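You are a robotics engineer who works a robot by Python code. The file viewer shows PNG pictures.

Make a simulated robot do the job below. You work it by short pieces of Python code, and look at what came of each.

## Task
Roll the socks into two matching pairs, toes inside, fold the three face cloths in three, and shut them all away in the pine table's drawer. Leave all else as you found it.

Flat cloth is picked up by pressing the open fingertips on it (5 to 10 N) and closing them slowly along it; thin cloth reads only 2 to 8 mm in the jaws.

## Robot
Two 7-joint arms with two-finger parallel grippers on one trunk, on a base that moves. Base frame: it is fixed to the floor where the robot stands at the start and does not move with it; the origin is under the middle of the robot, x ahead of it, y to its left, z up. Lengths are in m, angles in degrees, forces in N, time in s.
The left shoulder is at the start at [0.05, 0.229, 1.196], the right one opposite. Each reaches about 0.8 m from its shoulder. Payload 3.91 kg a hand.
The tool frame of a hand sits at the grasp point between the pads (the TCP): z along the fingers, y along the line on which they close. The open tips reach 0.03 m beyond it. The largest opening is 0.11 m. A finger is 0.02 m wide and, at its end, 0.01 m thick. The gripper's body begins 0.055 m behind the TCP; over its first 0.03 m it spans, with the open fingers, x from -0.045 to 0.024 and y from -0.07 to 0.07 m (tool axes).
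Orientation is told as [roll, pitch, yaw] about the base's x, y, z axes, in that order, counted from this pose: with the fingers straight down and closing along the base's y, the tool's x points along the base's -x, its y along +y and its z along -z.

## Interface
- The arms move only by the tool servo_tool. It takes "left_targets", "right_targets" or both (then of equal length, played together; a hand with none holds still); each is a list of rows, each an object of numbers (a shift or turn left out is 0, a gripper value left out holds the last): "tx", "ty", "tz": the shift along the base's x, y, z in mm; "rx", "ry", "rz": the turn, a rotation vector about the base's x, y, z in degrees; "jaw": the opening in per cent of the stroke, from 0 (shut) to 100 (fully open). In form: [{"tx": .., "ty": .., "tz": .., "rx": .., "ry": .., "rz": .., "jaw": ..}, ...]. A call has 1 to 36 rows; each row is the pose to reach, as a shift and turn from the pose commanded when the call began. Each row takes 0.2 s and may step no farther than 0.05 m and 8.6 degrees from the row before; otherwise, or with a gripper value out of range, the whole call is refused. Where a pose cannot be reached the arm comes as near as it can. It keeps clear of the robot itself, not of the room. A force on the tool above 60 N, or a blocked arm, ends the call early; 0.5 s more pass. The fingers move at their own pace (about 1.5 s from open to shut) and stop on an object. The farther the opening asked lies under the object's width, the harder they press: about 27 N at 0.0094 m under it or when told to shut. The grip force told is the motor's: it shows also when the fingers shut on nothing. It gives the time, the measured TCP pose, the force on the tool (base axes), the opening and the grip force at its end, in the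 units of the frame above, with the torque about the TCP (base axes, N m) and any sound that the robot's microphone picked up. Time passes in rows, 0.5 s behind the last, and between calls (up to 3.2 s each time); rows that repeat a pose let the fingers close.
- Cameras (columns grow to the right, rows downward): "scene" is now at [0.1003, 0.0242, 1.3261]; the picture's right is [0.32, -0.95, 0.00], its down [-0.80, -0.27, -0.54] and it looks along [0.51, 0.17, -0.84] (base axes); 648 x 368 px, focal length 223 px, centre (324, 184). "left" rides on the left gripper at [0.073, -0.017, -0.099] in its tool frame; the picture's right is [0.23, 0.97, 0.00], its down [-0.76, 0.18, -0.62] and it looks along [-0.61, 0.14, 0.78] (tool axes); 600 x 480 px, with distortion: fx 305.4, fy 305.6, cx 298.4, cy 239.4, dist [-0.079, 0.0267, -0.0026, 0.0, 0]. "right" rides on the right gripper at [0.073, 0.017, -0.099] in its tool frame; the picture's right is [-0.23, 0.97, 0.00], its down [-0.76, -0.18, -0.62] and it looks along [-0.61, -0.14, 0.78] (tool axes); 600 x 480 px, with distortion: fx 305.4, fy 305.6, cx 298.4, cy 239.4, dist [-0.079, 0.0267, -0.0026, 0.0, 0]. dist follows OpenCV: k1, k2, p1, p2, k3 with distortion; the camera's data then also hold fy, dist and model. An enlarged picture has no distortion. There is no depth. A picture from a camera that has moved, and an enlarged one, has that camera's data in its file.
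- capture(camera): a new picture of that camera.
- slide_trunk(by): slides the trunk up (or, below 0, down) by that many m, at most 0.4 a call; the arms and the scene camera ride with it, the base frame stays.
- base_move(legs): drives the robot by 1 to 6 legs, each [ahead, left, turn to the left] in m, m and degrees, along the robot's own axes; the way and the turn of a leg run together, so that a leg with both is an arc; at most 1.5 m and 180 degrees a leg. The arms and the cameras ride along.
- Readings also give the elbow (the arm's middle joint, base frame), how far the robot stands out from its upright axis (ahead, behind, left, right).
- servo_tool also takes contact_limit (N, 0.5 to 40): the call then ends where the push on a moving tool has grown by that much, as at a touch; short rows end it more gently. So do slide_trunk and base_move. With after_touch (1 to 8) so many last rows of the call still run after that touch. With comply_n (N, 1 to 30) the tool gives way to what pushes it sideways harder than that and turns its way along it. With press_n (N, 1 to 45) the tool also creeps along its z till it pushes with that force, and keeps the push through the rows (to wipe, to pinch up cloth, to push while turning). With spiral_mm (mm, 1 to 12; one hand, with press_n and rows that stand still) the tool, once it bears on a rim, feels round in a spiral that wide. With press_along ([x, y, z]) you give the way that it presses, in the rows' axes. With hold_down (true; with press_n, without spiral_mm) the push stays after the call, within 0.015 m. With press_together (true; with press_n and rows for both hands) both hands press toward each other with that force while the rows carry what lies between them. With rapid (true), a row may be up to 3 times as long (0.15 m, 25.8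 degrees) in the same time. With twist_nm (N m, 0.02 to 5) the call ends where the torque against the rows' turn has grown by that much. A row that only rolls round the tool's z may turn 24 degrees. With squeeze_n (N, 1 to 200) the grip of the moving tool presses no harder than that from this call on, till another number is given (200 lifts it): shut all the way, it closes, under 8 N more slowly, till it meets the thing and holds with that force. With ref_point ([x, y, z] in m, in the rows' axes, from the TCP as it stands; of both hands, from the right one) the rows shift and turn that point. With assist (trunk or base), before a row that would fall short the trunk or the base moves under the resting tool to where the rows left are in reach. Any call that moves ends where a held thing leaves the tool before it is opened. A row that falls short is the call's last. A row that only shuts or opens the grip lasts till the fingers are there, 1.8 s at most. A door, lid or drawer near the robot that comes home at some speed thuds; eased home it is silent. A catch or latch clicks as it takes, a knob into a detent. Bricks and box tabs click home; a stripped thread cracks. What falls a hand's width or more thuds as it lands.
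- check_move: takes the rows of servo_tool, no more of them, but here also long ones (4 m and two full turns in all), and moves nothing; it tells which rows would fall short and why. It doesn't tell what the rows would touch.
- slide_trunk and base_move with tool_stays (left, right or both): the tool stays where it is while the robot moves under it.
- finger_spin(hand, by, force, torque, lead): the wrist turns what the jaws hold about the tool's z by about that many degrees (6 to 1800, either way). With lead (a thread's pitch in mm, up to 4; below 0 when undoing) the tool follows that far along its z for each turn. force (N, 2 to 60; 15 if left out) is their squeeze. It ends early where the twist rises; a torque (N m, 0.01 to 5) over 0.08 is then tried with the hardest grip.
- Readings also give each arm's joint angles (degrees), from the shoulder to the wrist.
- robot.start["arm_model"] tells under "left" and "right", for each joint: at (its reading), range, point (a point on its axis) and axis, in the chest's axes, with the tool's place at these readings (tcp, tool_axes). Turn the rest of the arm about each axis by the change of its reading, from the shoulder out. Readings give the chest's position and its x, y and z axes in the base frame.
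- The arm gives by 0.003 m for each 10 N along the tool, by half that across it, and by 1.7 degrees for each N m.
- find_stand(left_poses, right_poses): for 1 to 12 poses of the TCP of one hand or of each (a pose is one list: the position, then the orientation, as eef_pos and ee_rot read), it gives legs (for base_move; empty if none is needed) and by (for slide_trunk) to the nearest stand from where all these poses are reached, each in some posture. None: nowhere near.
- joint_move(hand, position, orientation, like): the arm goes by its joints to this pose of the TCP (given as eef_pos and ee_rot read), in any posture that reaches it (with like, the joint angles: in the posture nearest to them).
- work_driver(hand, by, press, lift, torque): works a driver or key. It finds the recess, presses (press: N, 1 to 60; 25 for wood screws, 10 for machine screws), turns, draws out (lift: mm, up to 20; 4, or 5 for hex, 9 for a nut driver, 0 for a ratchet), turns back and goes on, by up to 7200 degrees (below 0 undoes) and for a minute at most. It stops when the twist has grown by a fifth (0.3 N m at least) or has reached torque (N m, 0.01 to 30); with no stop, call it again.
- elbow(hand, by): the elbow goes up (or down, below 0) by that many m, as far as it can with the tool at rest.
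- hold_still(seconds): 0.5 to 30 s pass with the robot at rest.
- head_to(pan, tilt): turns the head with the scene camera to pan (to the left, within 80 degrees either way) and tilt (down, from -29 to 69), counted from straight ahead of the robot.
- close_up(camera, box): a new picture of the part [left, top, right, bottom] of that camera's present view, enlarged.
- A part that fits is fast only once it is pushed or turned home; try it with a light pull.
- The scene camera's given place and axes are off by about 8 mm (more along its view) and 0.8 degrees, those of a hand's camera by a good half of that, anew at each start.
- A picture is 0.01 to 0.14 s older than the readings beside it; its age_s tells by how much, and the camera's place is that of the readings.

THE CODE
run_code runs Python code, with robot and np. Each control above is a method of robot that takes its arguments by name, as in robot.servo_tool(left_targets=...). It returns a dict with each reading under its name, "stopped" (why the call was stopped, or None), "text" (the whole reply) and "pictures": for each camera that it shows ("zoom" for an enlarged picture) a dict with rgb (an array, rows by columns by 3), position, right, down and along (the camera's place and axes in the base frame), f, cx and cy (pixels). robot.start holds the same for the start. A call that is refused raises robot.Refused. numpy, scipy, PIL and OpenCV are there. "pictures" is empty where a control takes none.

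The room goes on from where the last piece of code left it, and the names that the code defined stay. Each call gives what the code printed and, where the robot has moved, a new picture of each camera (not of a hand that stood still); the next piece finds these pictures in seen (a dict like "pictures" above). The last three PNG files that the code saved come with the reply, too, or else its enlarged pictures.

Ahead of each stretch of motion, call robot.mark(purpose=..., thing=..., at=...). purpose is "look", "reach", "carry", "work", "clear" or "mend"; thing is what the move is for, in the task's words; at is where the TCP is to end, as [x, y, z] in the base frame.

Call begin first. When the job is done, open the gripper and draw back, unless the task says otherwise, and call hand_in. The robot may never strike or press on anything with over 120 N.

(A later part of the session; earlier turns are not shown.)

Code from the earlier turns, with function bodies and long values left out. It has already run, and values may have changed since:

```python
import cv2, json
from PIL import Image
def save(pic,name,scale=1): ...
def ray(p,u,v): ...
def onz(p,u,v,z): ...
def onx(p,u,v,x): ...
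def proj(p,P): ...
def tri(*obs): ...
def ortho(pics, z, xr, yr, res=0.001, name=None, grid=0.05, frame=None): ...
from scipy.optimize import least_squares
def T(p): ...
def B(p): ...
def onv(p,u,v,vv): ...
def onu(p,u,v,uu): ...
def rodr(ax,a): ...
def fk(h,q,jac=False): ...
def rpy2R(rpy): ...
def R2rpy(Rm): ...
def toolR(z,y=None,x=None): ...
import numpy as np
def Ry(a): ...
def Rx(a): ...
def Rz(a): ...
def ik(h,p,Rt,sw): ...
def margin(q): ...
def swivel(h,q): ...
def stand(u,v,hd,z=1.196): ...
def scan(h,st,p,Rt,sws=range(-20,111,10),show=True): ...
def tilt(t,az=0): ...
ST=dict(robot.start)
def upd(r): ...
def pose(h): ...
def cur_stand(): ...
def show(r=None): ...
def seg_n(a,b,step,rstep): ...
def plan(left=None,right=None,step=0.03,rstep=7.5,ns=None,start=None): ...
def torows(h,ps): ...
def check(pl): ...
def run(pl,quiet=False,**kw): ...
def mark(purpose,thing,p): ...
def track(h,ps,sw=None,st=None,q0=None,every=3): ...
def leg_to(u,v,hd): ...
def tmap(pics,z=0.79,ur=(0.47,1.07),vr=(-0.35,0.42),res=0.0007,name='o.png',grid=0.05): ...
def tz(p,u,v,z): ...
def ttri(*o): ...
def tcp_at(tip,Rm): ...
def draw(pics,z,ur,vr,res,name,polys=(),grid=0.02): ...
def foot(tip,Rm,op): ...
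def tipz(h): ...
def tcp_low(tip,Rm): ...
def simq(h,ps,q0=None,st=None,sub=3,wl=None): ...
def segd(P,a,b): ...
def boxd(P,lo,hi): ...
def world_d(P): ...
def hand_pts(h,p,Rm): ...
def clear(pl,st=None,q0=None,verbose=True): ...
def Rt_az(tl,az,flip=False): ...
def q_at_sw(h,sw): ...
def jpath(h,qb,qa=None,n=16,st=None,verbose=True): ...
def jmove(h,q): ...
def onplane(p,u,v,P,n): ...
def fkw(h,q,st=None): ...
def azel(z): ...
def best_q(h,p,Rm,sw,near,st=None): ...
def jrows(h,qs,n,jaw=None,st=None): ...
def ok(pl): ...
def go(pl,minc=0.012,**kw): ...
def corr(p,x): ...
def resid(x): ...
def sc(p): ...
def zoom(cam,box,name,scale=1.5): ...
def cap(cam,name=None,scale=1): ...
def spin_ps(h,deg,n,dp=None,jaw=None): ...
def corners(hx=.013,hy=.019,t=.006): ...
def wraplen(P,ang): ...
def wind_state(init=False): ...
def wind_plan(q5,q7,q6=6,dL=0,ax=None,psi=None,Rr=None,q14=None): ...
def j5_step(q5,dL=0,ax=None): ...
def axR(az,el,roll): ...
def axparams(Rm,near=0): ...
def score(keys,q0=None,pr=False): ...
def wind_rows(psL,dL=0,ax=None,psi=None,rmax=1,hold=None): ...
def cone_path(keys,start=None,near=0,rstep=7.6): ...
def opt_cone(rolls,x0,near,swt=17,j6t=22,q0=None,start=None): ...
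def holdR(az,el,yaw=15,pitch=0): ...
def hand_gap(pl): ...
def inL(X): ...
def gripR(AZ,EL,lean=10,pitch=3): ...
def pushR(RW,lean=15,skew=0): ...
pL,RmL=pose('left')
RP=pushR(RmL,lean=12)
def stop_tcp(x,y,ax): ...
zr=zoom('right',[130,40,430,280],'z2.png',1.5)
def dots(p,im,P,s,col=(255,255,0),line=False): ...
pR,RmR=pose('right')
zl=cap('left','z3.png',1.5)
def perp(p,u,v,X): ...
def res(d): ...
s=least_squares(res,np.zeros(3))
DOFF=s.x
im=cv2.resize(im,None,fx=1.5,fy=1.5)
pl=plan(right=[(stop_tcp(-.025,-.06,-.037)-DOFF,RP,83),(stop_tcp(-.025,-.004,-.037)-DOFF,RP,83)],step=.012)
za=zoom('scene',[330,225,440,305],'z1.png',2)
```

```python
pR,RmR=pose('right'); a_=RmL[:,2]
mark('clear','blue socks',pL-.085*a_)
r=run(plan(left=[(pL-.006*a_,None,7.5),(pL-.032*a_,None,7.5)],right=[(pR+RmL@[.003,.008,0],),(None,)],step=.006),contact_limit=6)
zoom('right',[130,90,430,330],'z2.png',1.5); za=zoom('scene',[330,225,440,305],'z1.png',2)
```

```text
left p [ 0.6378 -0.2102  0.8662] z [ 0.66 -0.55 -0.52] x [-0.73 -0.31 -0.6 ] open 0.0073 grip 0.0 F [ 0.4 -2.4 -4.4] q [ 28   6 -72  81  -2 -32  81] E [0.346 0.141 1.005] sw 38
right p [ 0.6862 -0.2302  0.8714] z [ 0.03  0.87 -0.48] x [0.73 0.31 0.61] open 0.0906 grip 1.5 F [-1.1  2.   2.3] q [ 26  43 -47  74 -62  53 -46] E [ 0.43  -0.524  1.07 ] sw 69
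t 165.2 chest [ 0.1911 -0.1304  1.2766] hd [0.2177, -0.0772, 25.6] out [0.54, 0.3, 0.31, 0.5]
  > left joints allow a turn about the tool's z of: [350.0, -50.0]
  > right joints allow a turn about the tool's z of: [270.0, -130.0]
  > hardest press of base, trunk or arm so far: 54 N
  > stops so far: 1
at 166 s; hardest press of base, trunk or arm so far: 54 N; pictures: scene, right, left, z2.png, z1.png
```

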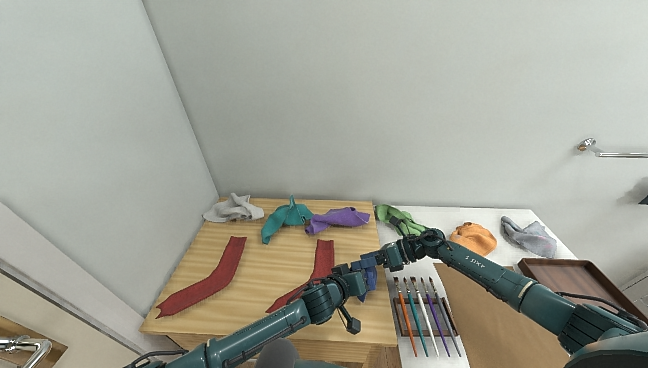

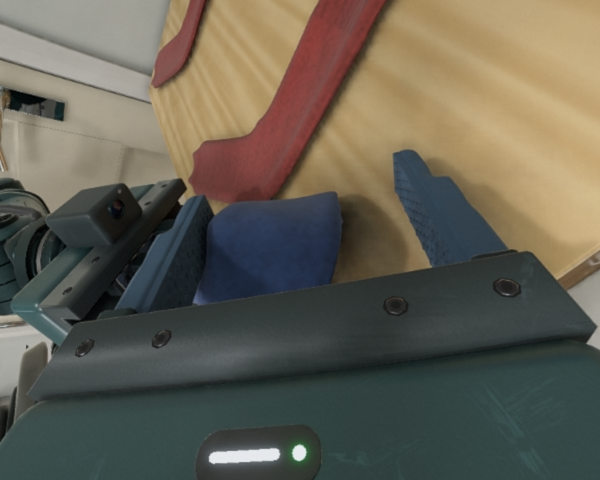

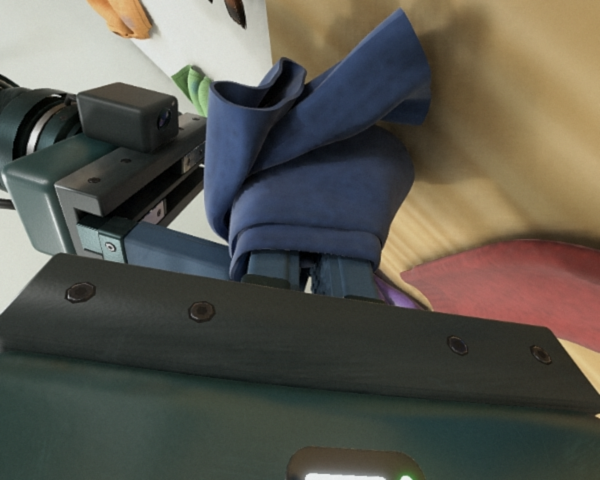

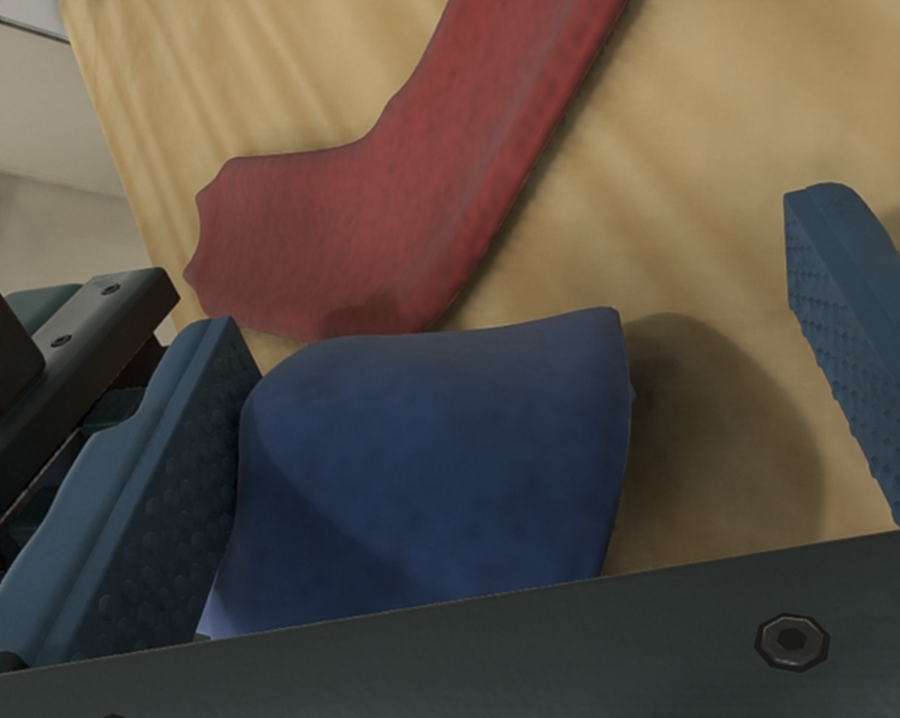

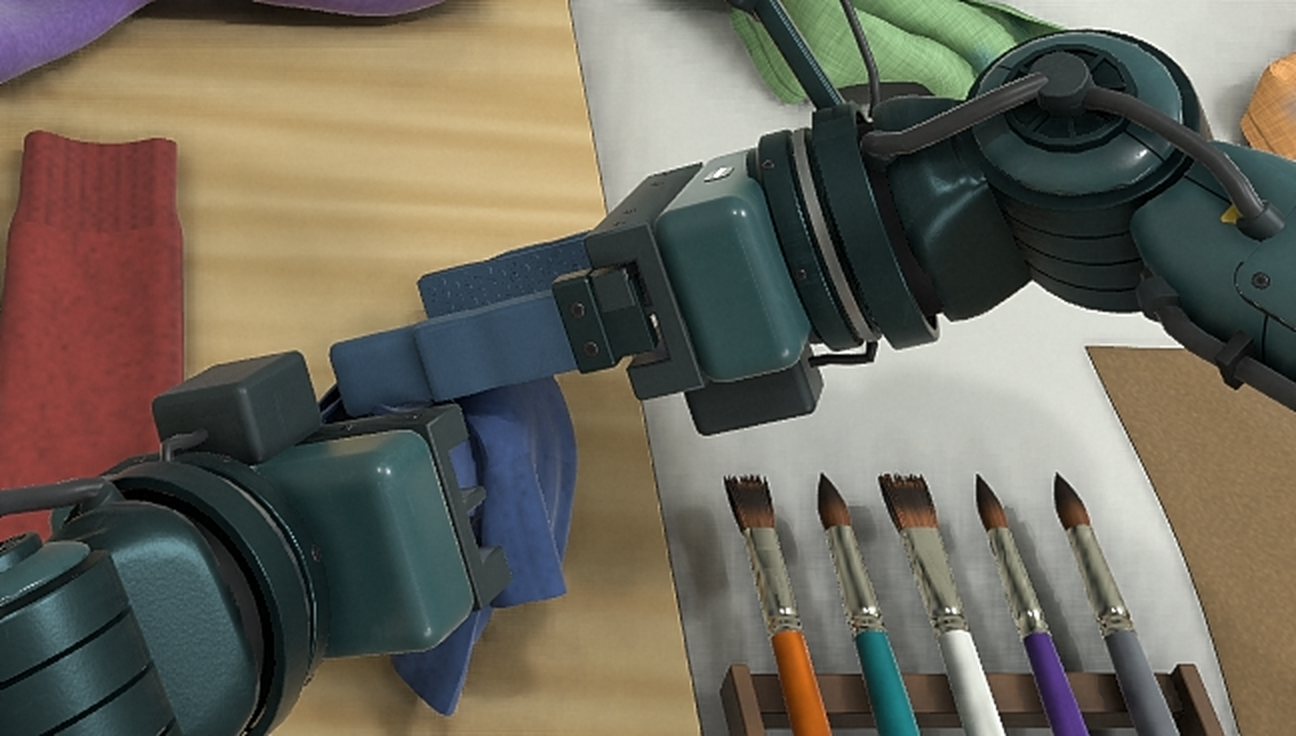

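```python
p1,_=pose('left')
r=run(plan(left=[(None,None,14),(p1-.004*a_,None,4.5),(p1-.008*a_,None,4.5)],ns=[1,1,1]),squeeze_n=20)
zoom('left',[150,0,510,300],'z2.png',1.5); za=zoom('scene',[330,225,440,305],'z1.png',2)
```

```text
left p [ 0.6331 -0.2065  0.8708] z [ 0.66 -0.55 -0.52] x [-0.74 -0.31 -0.6 ] open 0.005 grip 0.7 F [ 0.6 -3.4 -4.2] q [ 28   7 -72  84  -2 -33  80] E [0.344 0.146 1.005] sw 38
right p [ 0.686  -0.2301  0.871 ] z [ 0.03  0.87 -0.48] x [0.73 0.31 0.6 ] open 0.0906 grip 1.0 F [-1.4  2.9  2. ] q [ 26  43 -47  74 -62  53 -46] E [ 0.43  -0.524  1.07 ] sw 70
t 167.0 chest [ 0.1911 -0.1304  1.2766] hd [0.2177, -0.0772, 25.6] out [0.54, 0.3, 0.31, 0.5]
  > left joints allow a turn about the tool's z of: [350.0, -50.0]
  > hardest press of base, trunk or arm so far: 54 N
  > stops so far: 1
at 168 s; hardest press of base, trunk or arm so far: 54 N; pictures: scene, left, z2.png, z1.png
```

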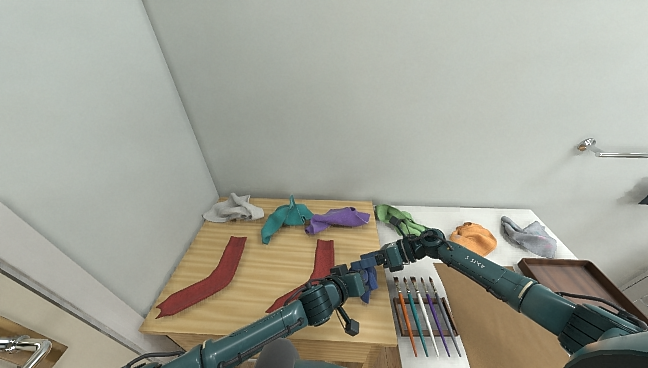

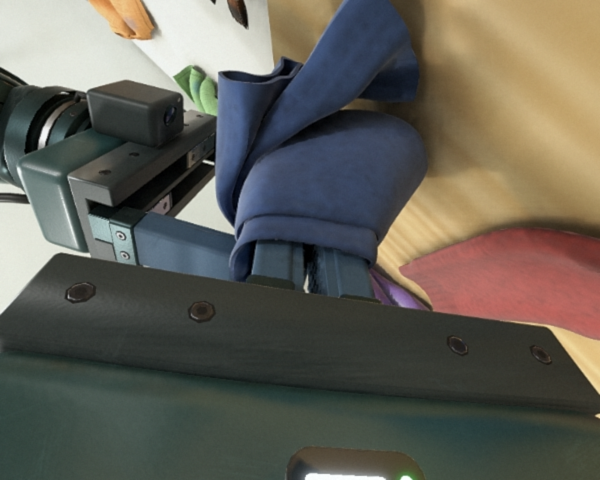

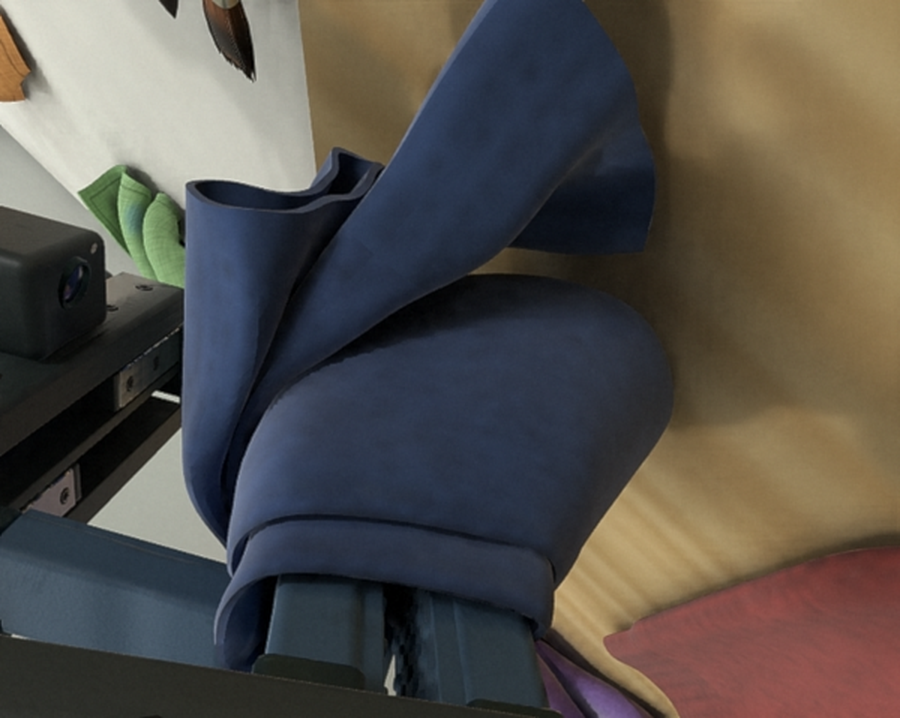

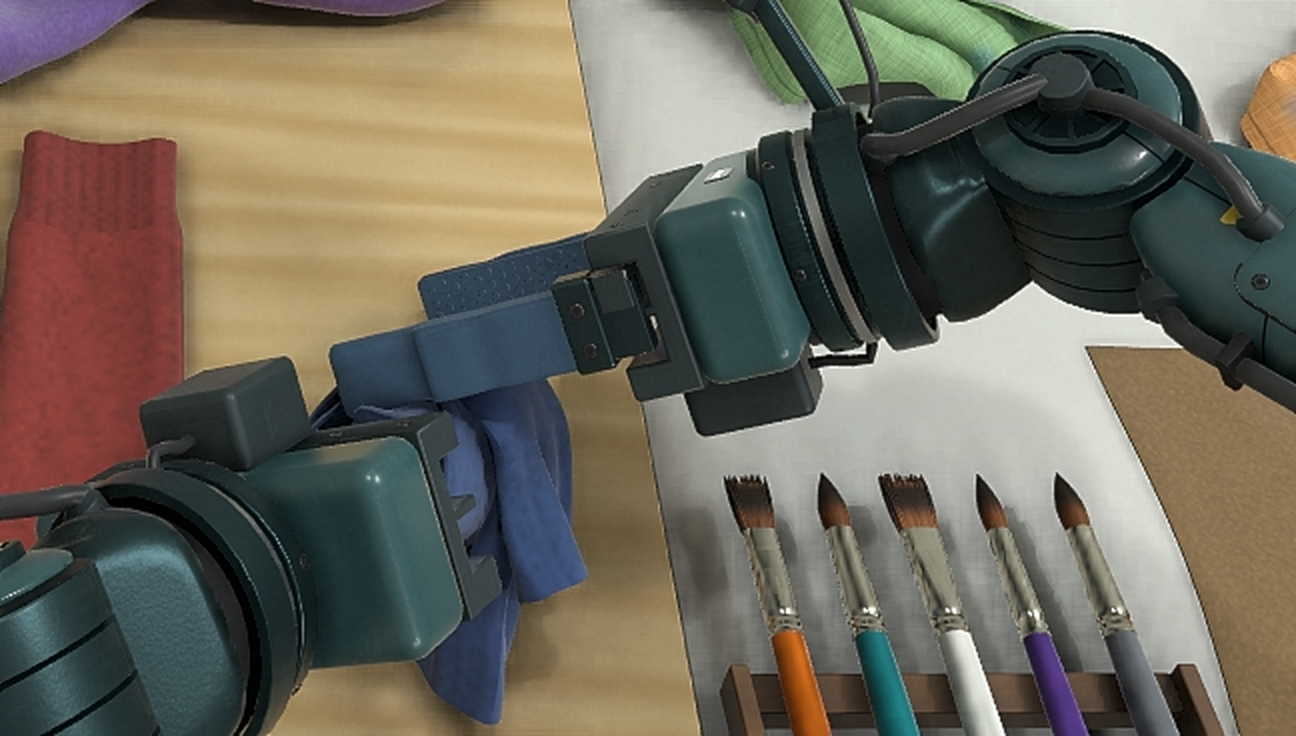

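```python
pL,RmL=pose('left'); pR,RmR=pose('right')
cur=RmL.T@(pR+DOFF+RmR@[0,-.0453,.03]-pL); print('stop now',cur)
OP=.098
mark('mend','blue socks',stop_tcp(0,-.019,-.030)-DOFF)
pl=plan(left=[(None,None,7),(None,),(None,)],right=[(stop_tcp(-.034,-.015,-.006)-DOFF,RP,89),(stop_tcp(-.028,-.046,-.028)-DOFF,RP,89),(stop_tcp(-.002,-.04,-.031)-DOFF,RP,89)],step=.012)
r=go(pl,minc=.005,contact_limit=4)
zoom('right',[130,90,430,330],'z2.png',1.5); zoom('left',[100,90,400,330],'z3.png',1.5); za=zoom('scene',[330,225,440,305],'z1.png',2)
```

```text
stop now [-0.0223  0.0058  0.0026]
  left clear (0.042, 'body', 'table', 8) margin 30 err 0.000 end q [ 28   7 -72  84  -2 -33  81] E [0.34 0.15 1.  ]
  right clear (0.037, 'body', 'white', 0) margin 55 err 0.000 end q [ 19  53 -44  89 -59  50 -43] E [ 0.4  -0.57  1.1 ]
9 rows; every row is in reach
left p [ 0.6332 -0.2057  0.8716] z [ 0.66 -0.55 -0.52] x [-0.74 -0.31 -0.6 ] open 0.0081 grip 0.2 F [-0.3 -1.7 -1.7] q [ 28   7 -72  84  -1 -33  80] E [0.344 0.148 1.005] sw 38
right p [ 0.6443 -0.2554  0.9012] z [ 0.02  0.88 -0.48] x [0.73 0.31 0.6 ] open 0.0976 grip 0.1 F [-0.3  1.4 -0.3] q [ 19  53 -44  89 -59  50 -43] E [ 0.399 -0.569  1.095] sw 77
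t 171.9 chest [ 0.1911 -0.1303  1.2766] hd [0.2177, -0.0772, 25.6] out [0.5, 0.3, 0.31, 0.54]
  > left joints allow a turn about the tool's z of: [350.0, -50.0]
  > right joints allow a turn about the tool's z of: [270.0, -130.0]
  > hardest press of base, trunk or arm so far: 54 N
  > stops so far: 1
at 173 s; hardest press of base, trunk or arm so far: 54 N; pictures: scene, right, left, z2.png, z3.png, z1.png
```

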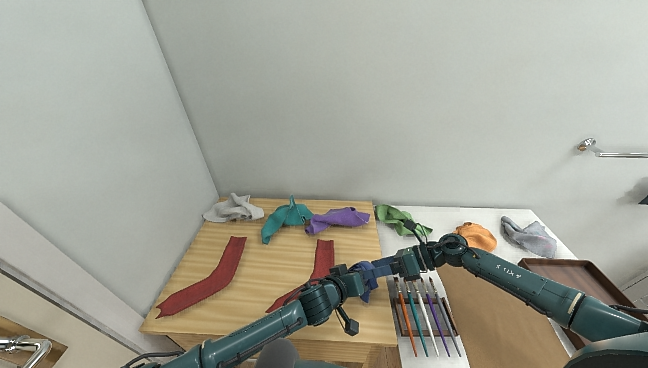

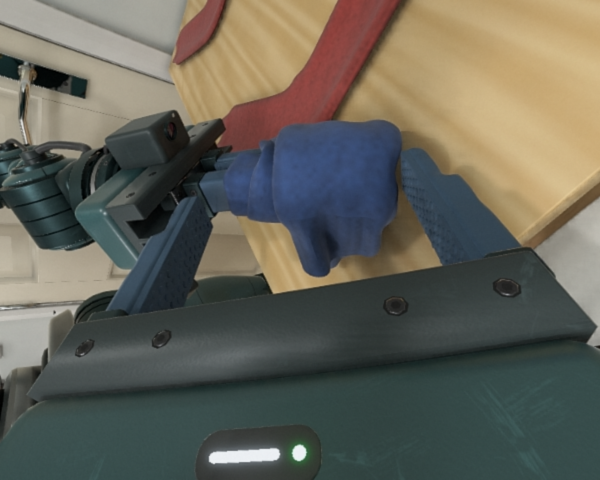

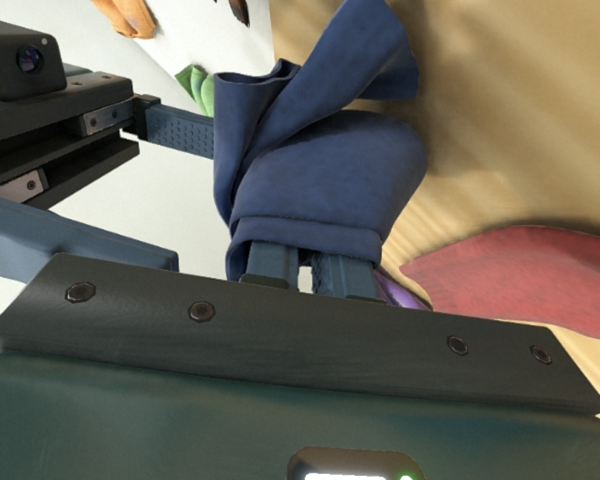

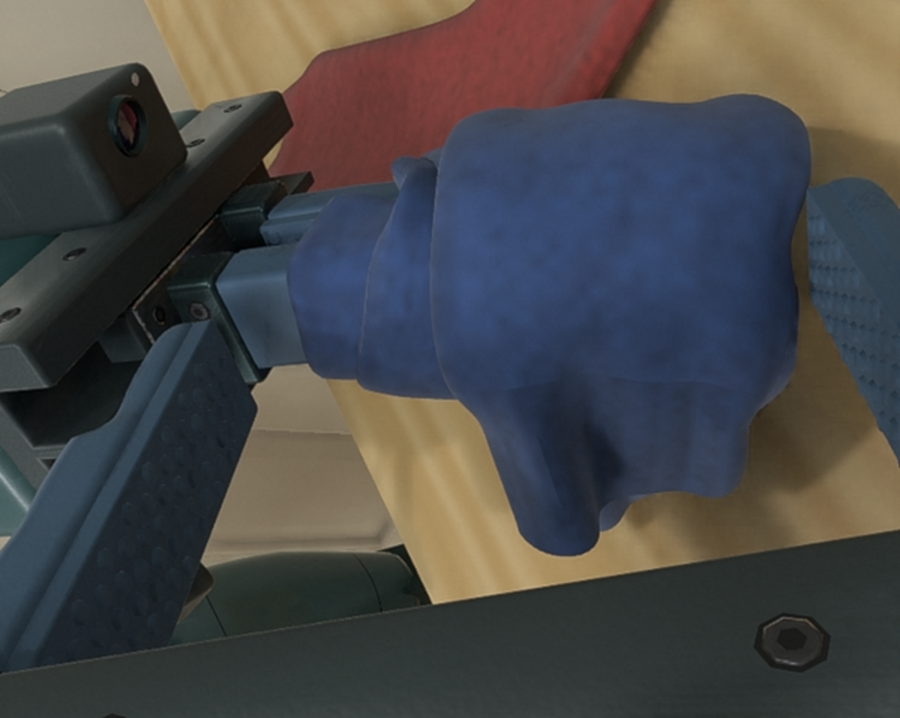

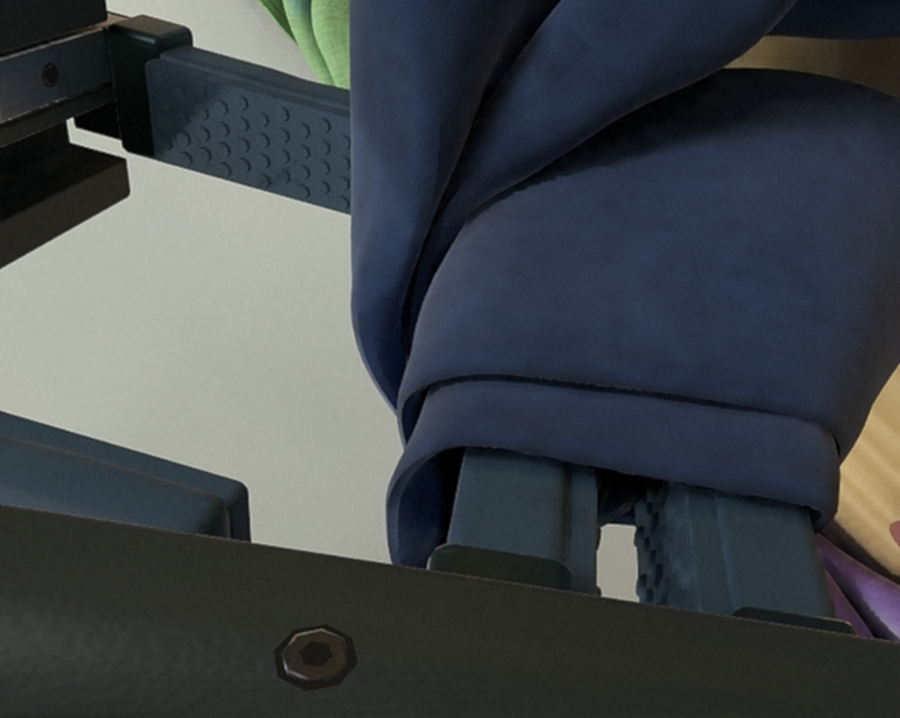

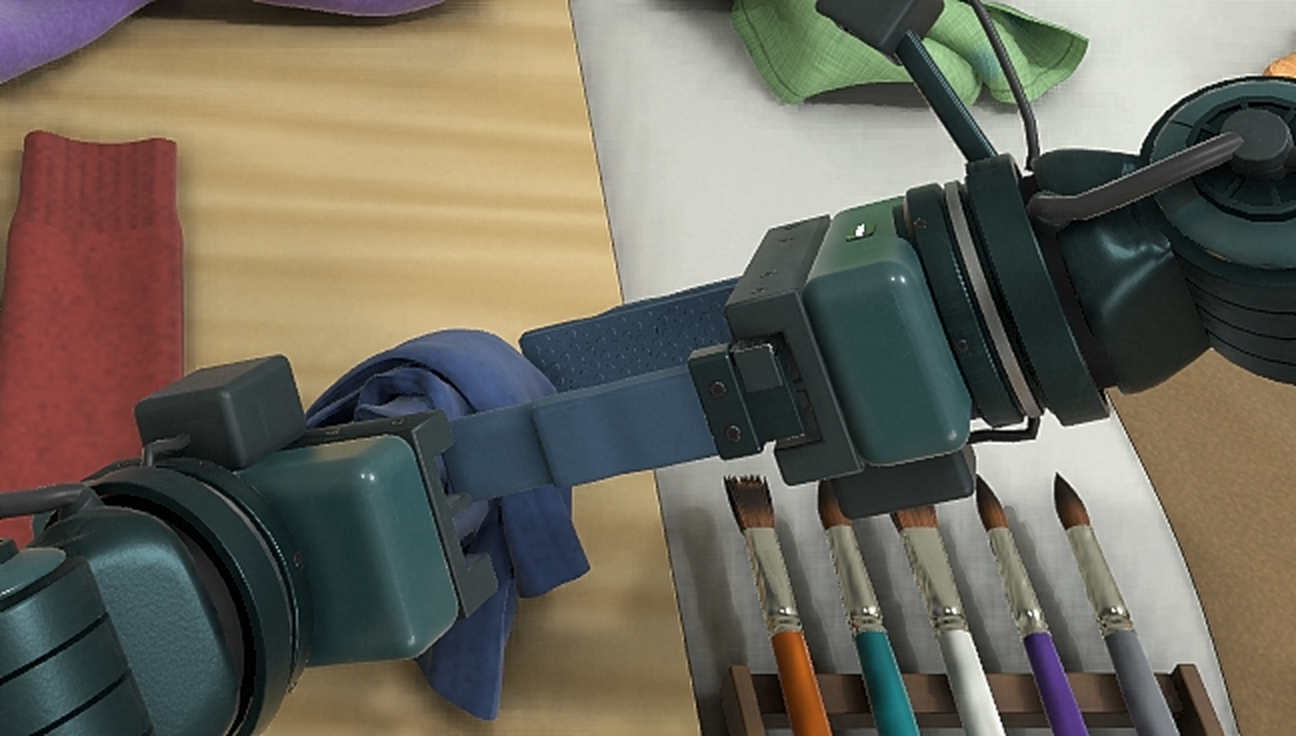

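```python
pL,RmL=pose('left')
r=go(plan(right=[(stop_tcp(-.003,-.012,-.028)-DOFF,RP,89)],step=.003),minc=.005,contact_limit=1.5)
pR,RmR=pose('right'); print('stop now',RmL.T@(pR+DOFF+RmR@[0,-.049,.03]-pL))
zoom('right',[130,90,430,330],'z2.png',1.5); zoom('left',[100,90,400,330],'z3.png',1.5);
```

```text
right clear (0.039, 'body', 'white', 9) margin 56 err 0.000 end q [ 21  49 -46  85 -62  49 -43] E [ 0.41 -0.55  1.08]
10 rows; every row is in reach
STOPPED: stopped in row 9 (right hand): the force on the tool changed by as much as was asked (hand on the other arm); the commanded pose now lies on the row's line, as far along as the tool got
left p [ 0.633  -0.2058  0.8717] z [ 0.66 -0.55 -0.52] x [-0.73 -0.31 -0.6 ] open 0.0079 grip 0.2 F [-0.1 -0.4 -1.7] q [ 28   7 -72  84  -1 -33  80] E [0.344 0.149 1.005] sw 38
right p [ 0.6493 -0.2397  0.8895] z [ 0.02  0.88 -0.48] x [0.73 0.31 0.6 ] open 0.0976 grip 0.0 F [-0.6  0.4  0.2] q [ 20  50 -45  86 -61  50 -43] E [ 0.406 -0.556  1.084] sw 74
t 175.4 chest [ 0.1911 -0.1304  1.2766] hd [0.2177, -0.0772, 25.6] out [0.5, 0.3, 0.31, 0.53]
  > right joints allow a turn about the tool's z of: [280.0, -130.0]
  > hardest press of base, trunk or arm so far: 54 N
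  > stops so far: 1
  > stopped in row 9 (right hand): the force on the tool changed by as much as was asked (hand on the other arm); the commanded pose now lies on the row's line, as far along as the tool got
stop now [-0.0026 -0.0208 -0.0288]
at 176 s; hardest press of base, trunk or arm so far: 54 N; pictures: scene, right, z2.png, z3.png
```

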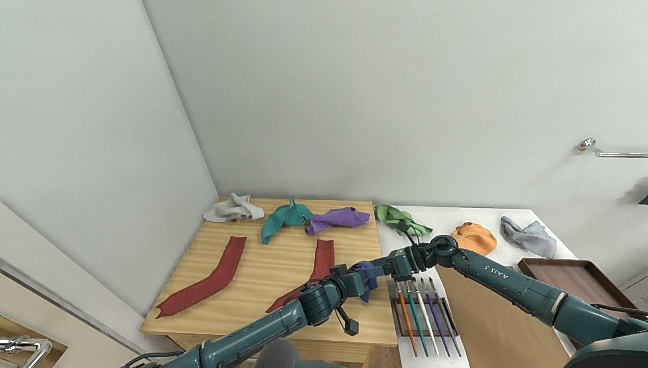

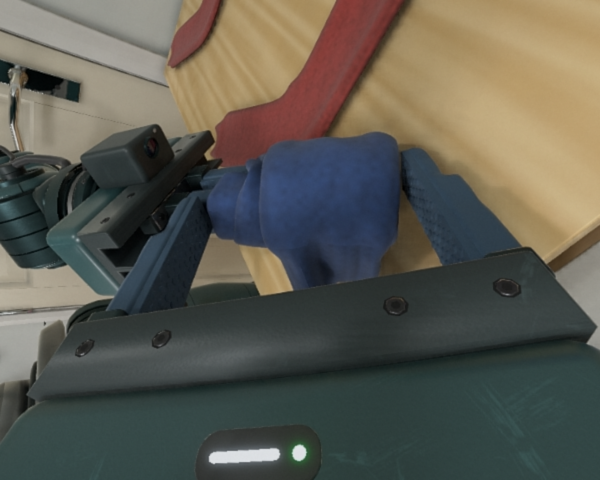

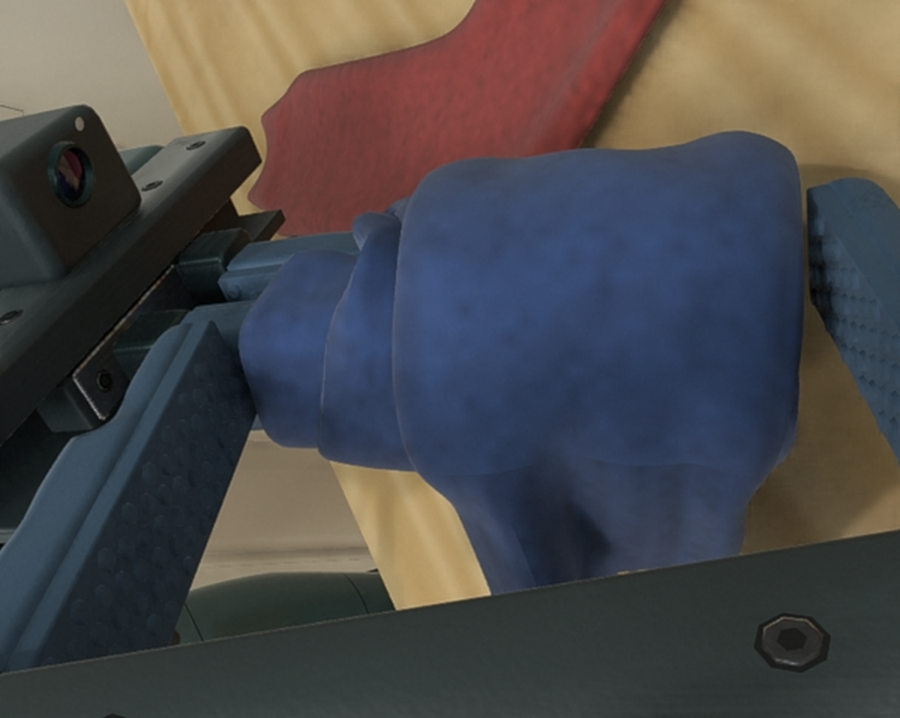

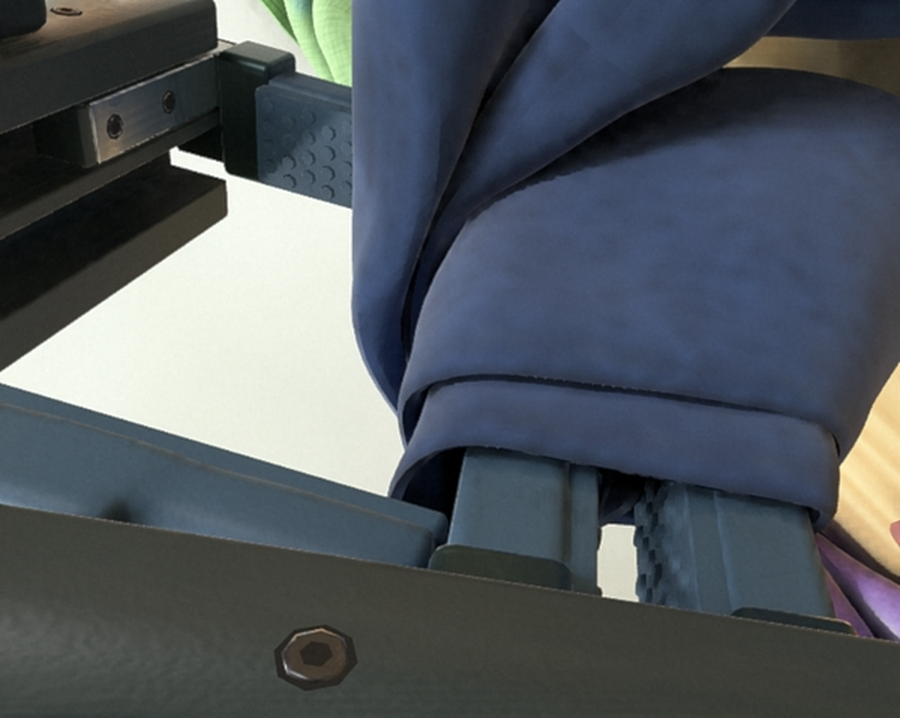

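```python
OP=.074
mark('work','blue socks',stop_tcp(-.003,-.0198,.006)-DOFF)
r=go(plan(right=[(stop_tcp(-.003,-.0198,.006)-DOFF,RP,67)],step=.004),minc=.005,contact_limit=6,squeeze_n=20)
pR,RmR=pose('right'); print('stop now',RmL.T@(pR+DOFF+RmR@[0,-ST['right_opening']/2,.03]-pL))
zoom('right',[130,90,430,330],'z2.png',1.5); zoom('left',[150,0,510,300],'z3.png',1.5);
```

```text
right clear (0.034, 'body', 'white', 5) margin 59 err 0.000 end q [ 22  48 -45  80 -59  53 -47] E [ 0.41 -0.55  1.08]
6 rows; every row is in reach
left p [ 0.634  -0.2061  0.8712] z [ 0.66 -0.55 -0.52] x [-0.74 -0.31 -0.6 ] open 0.0079 grip 0.0 F [ 2.  -1.4 -3.6] q [ 28   7 -72  84  -1 -33  80] E [0.345 0.147 1.005] sw 38
right p [ 0.6639 -0.254   0.8785] z [ 0.03  0.87 -0.49] x [0.73 0.31 0.6 ] open 0.0736 grip 1.0 F [-2.8  1.   1.6] q [ 22  48 -45  80 -60  53 -46] E [ 0.41  -0.551  1.081] sw 74
t 177.2 chest [ 0.1911 -0.1304  1.2766] hd [0.2177, -0.0772, 25.6] out [0.51, 0.3, 0.31, 0.52]
  > right joints allow a turn about the tool's z of: [270.0, -130.0]
  > hardest press of base, trunk or arm so far: 54 N
  > stops so far: 1
stop now [-0.0024 -0.0197  0.0065]
at 178 s; hardest press of base, trunk or arm so far: 54 N; pictures: scene, right, z2.png, z3.png
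```

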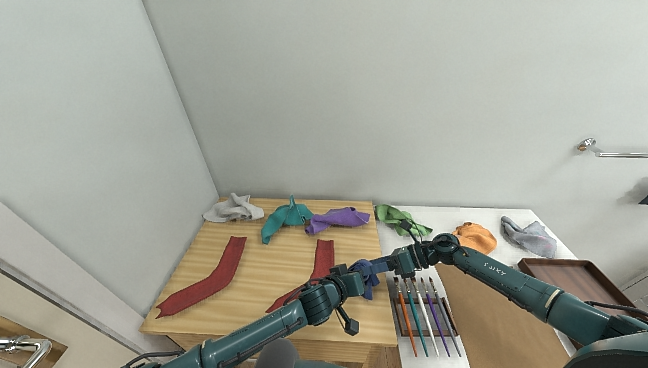

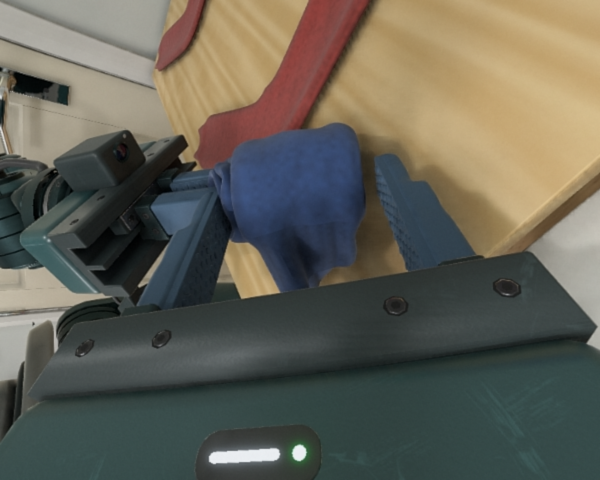

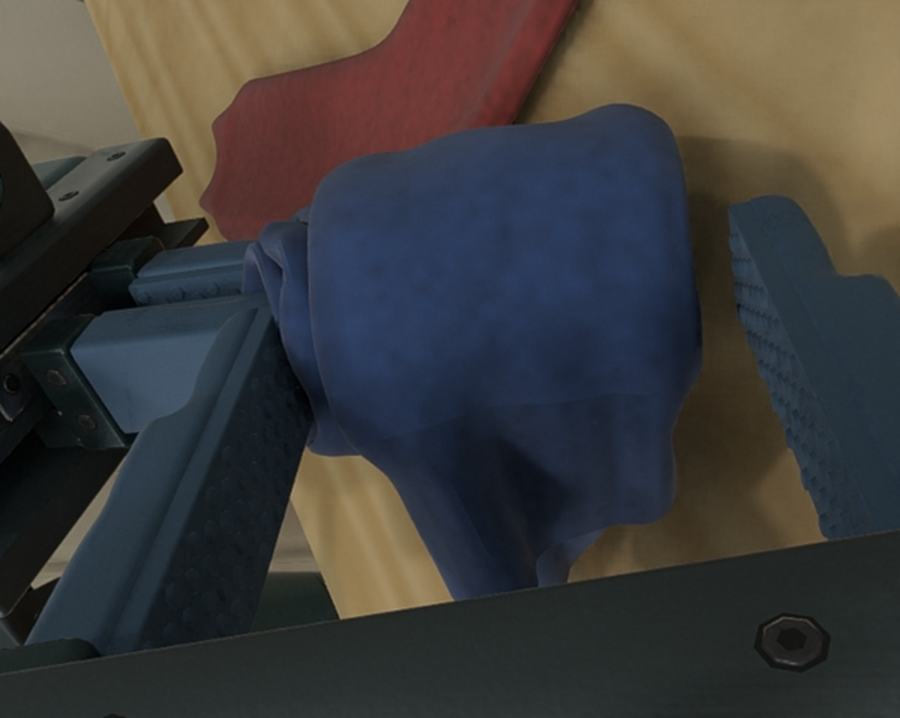

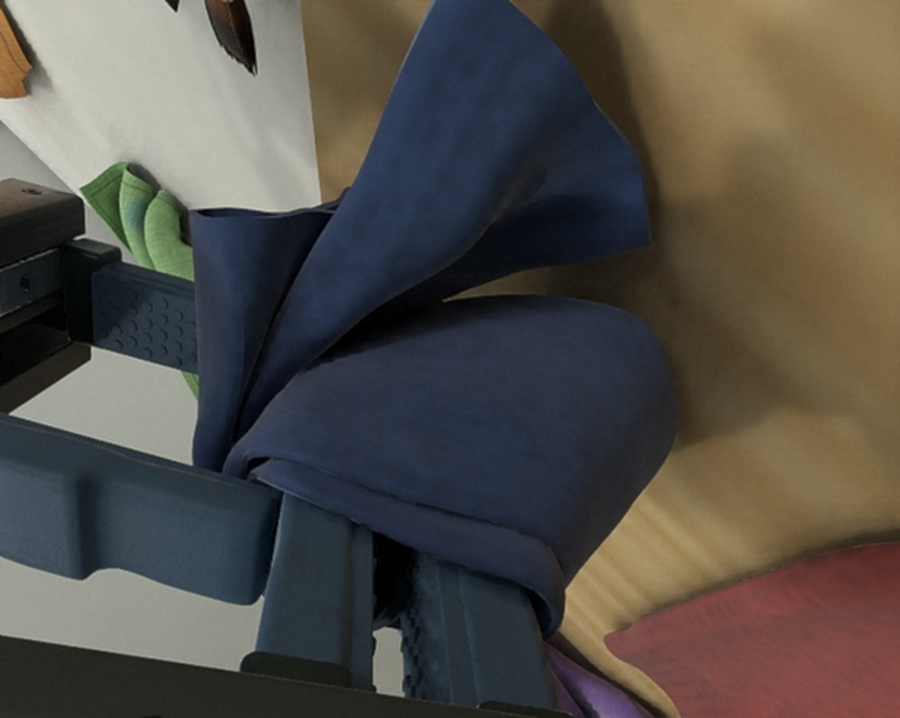

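```python
pL,RmL=pose('left'); pR,RmR=pose('right'); a_=RmL[:,2]; y_=RmL[:,1]
r=run(plan(left=[(pL-.014*a_,None,4.5),(pL-.024*a_,None,4.5)],right=[(pR+.0015*y_,),(pR+.008*y_,)],step=.004),contact_limit=8)
zoom('right',[130,90,430,330],'z2.png',1.5); zoom('left',[150,0,510,300],'z3.png',1.5);
```

```text
left p [ 0.6182 -0.1921  0.883 ] z [ 0.65 -0.55 -0.52] x [-0.74 -0.31 -0.6 ] open 0.0048 grip 1.2 F [ 1.3 -0.7 -4.7] q [ 26  10 -72  90  -1 -36  80] E [0.334 0.166 1.003] sw 38
right p [ 0.6656 -0.2483  0.8748] z [ 0.03  0.87 -0.48] x [0.73 0.31 0.6 ] open 0.0738 grip 1.4 F [-2.2  0.2  2.6] q [ 22  47 -45  80 -60  52 -46] E [ 0.413 -0.545  1.077] sw 73
t 179.6 chest [ 0.1911 -0.1304  1.2766] hd [0.2177, -0.0772, 25.6] out [0.52, 0.3, 0.33, 0.52]
  > left joints allow a turn about the tool's z of: [350.0, -60.0]
  > right joints allow a turn about the tool's z of: [270.0, -130.0]
  > hardest press of base, trunk or arm so far: 54 N
  > stops so far: 1
at 180 s; hardest press of base, trunk or arm so far: 54 N; pictures: scene, right, left, z2.png, z3.png
```

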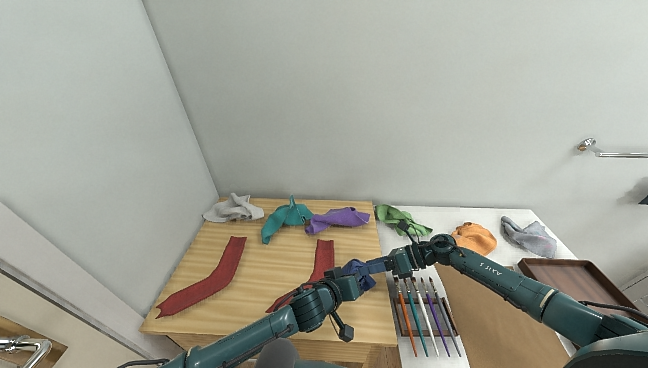

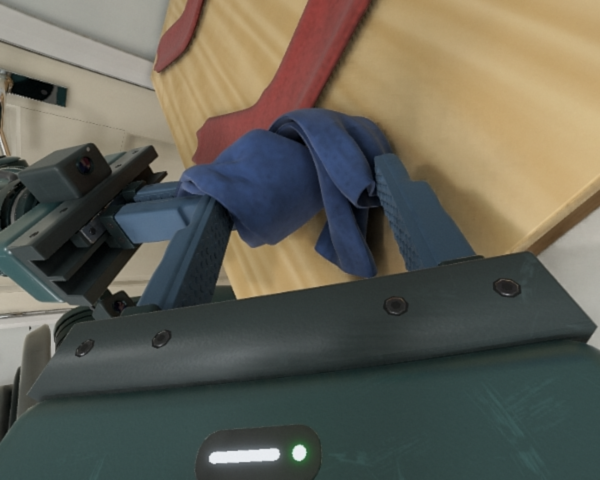

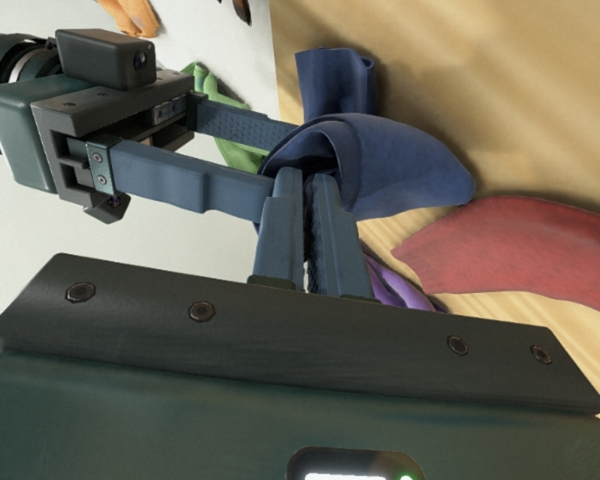

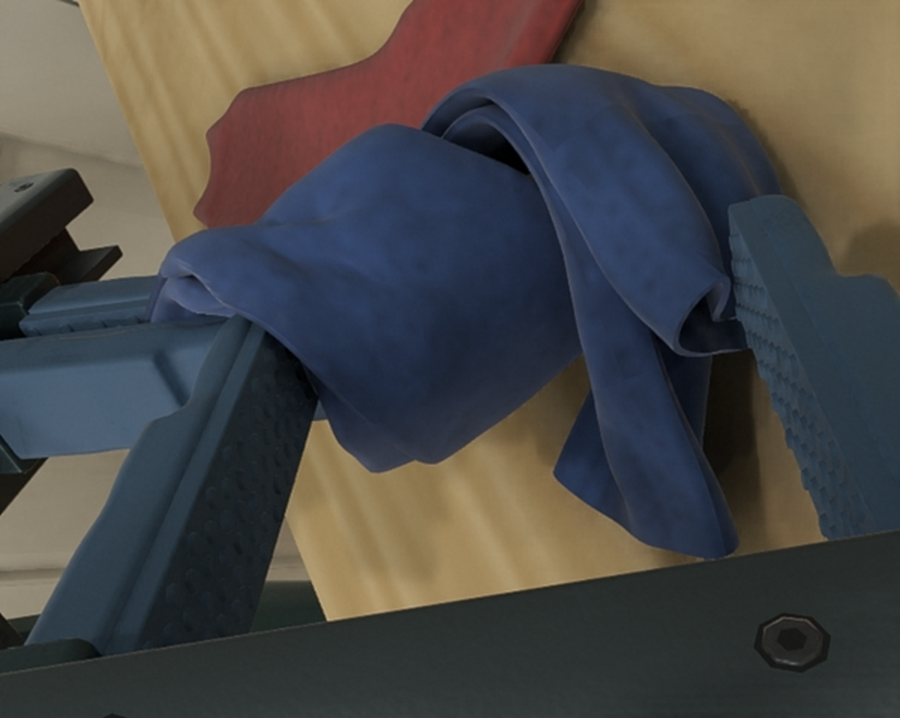

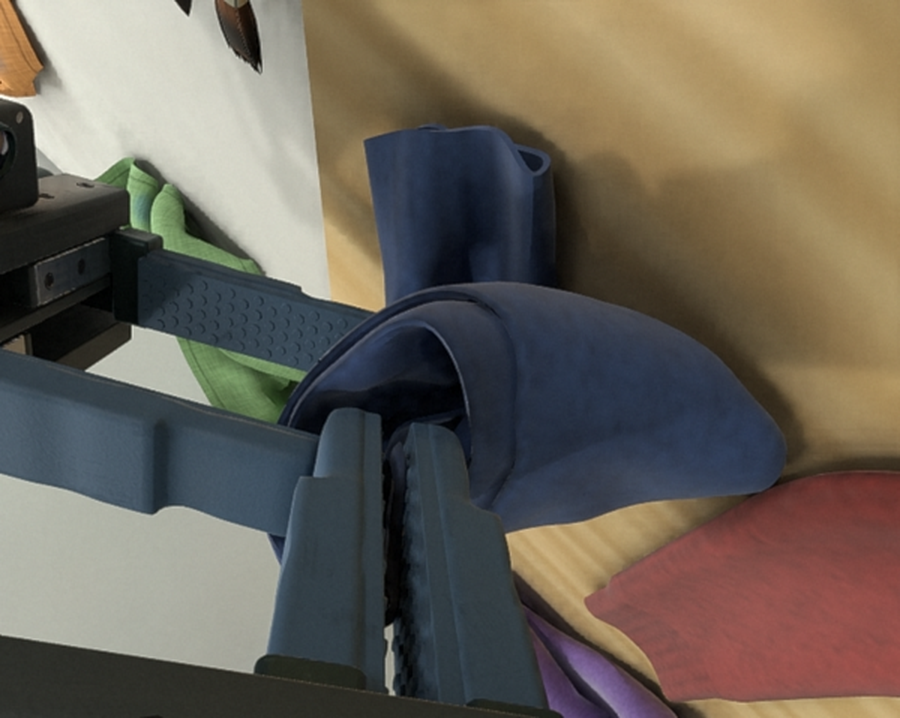

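```python
pL,RmL=pose('left'); pR,RmR=pose('right')
mark('mend','blue socks',[.66,-.19,1.13])
r=run(plan(left=[(None,None,0),(None,None,0)],right=[(pR-.03*RmR[:,2]+[0,0,.005],None,75),(pR-.09*RmR[:,2]+[0,0,.02],None,80)],ns=[2,2]),squeeze_n=20)
zoom('right',[130,40,430,280],'z2.png',1.5); zoom('left',[200,100,425,280],'z3.png',1.5);
```

```text
left p [ 0.6178 -0.1931  0.884 ] z [ 0.65 -0.55 -0.52] x [-0.74 -0.31 -0.6 ] open 0.0037 grip 16.8 F [ 0.2 -1.3 -1.8] q [ 26  10 -72  91  -1 -36  80] E [0.334 0.164 1.003] sw 38
right p [ 0.6626 -0.3253  0.9381] z [ 0.03  0.87 -0.49] x [0.73 0.31 0.6 ] open 0.0886 grip 0.0 F [-1.   1.3 -0.5] q [ 19  61 -38  86 -52  58 -47] E [ 0.391 -0.596  1.128] sw 82
t 181.5 chest [ 0.1911 -0.1303  1.2766] hd [0.2177, -0.0772, 25.6] out [0.5, 0.3, 0.33, 0.56]
  > left joints allow a turn about the tool's z of: [350.0, -60.0]
  > right joints allow a turn about the tool's z of: [240.0, -130.0]
  > hardest press of base, trunk or arm so far: 54 N
  > stops so far: 1
at 182 s; hardest press of base, trunk or arm so far: 54 N; pictures: scene, right, z2.png, z3.png
```

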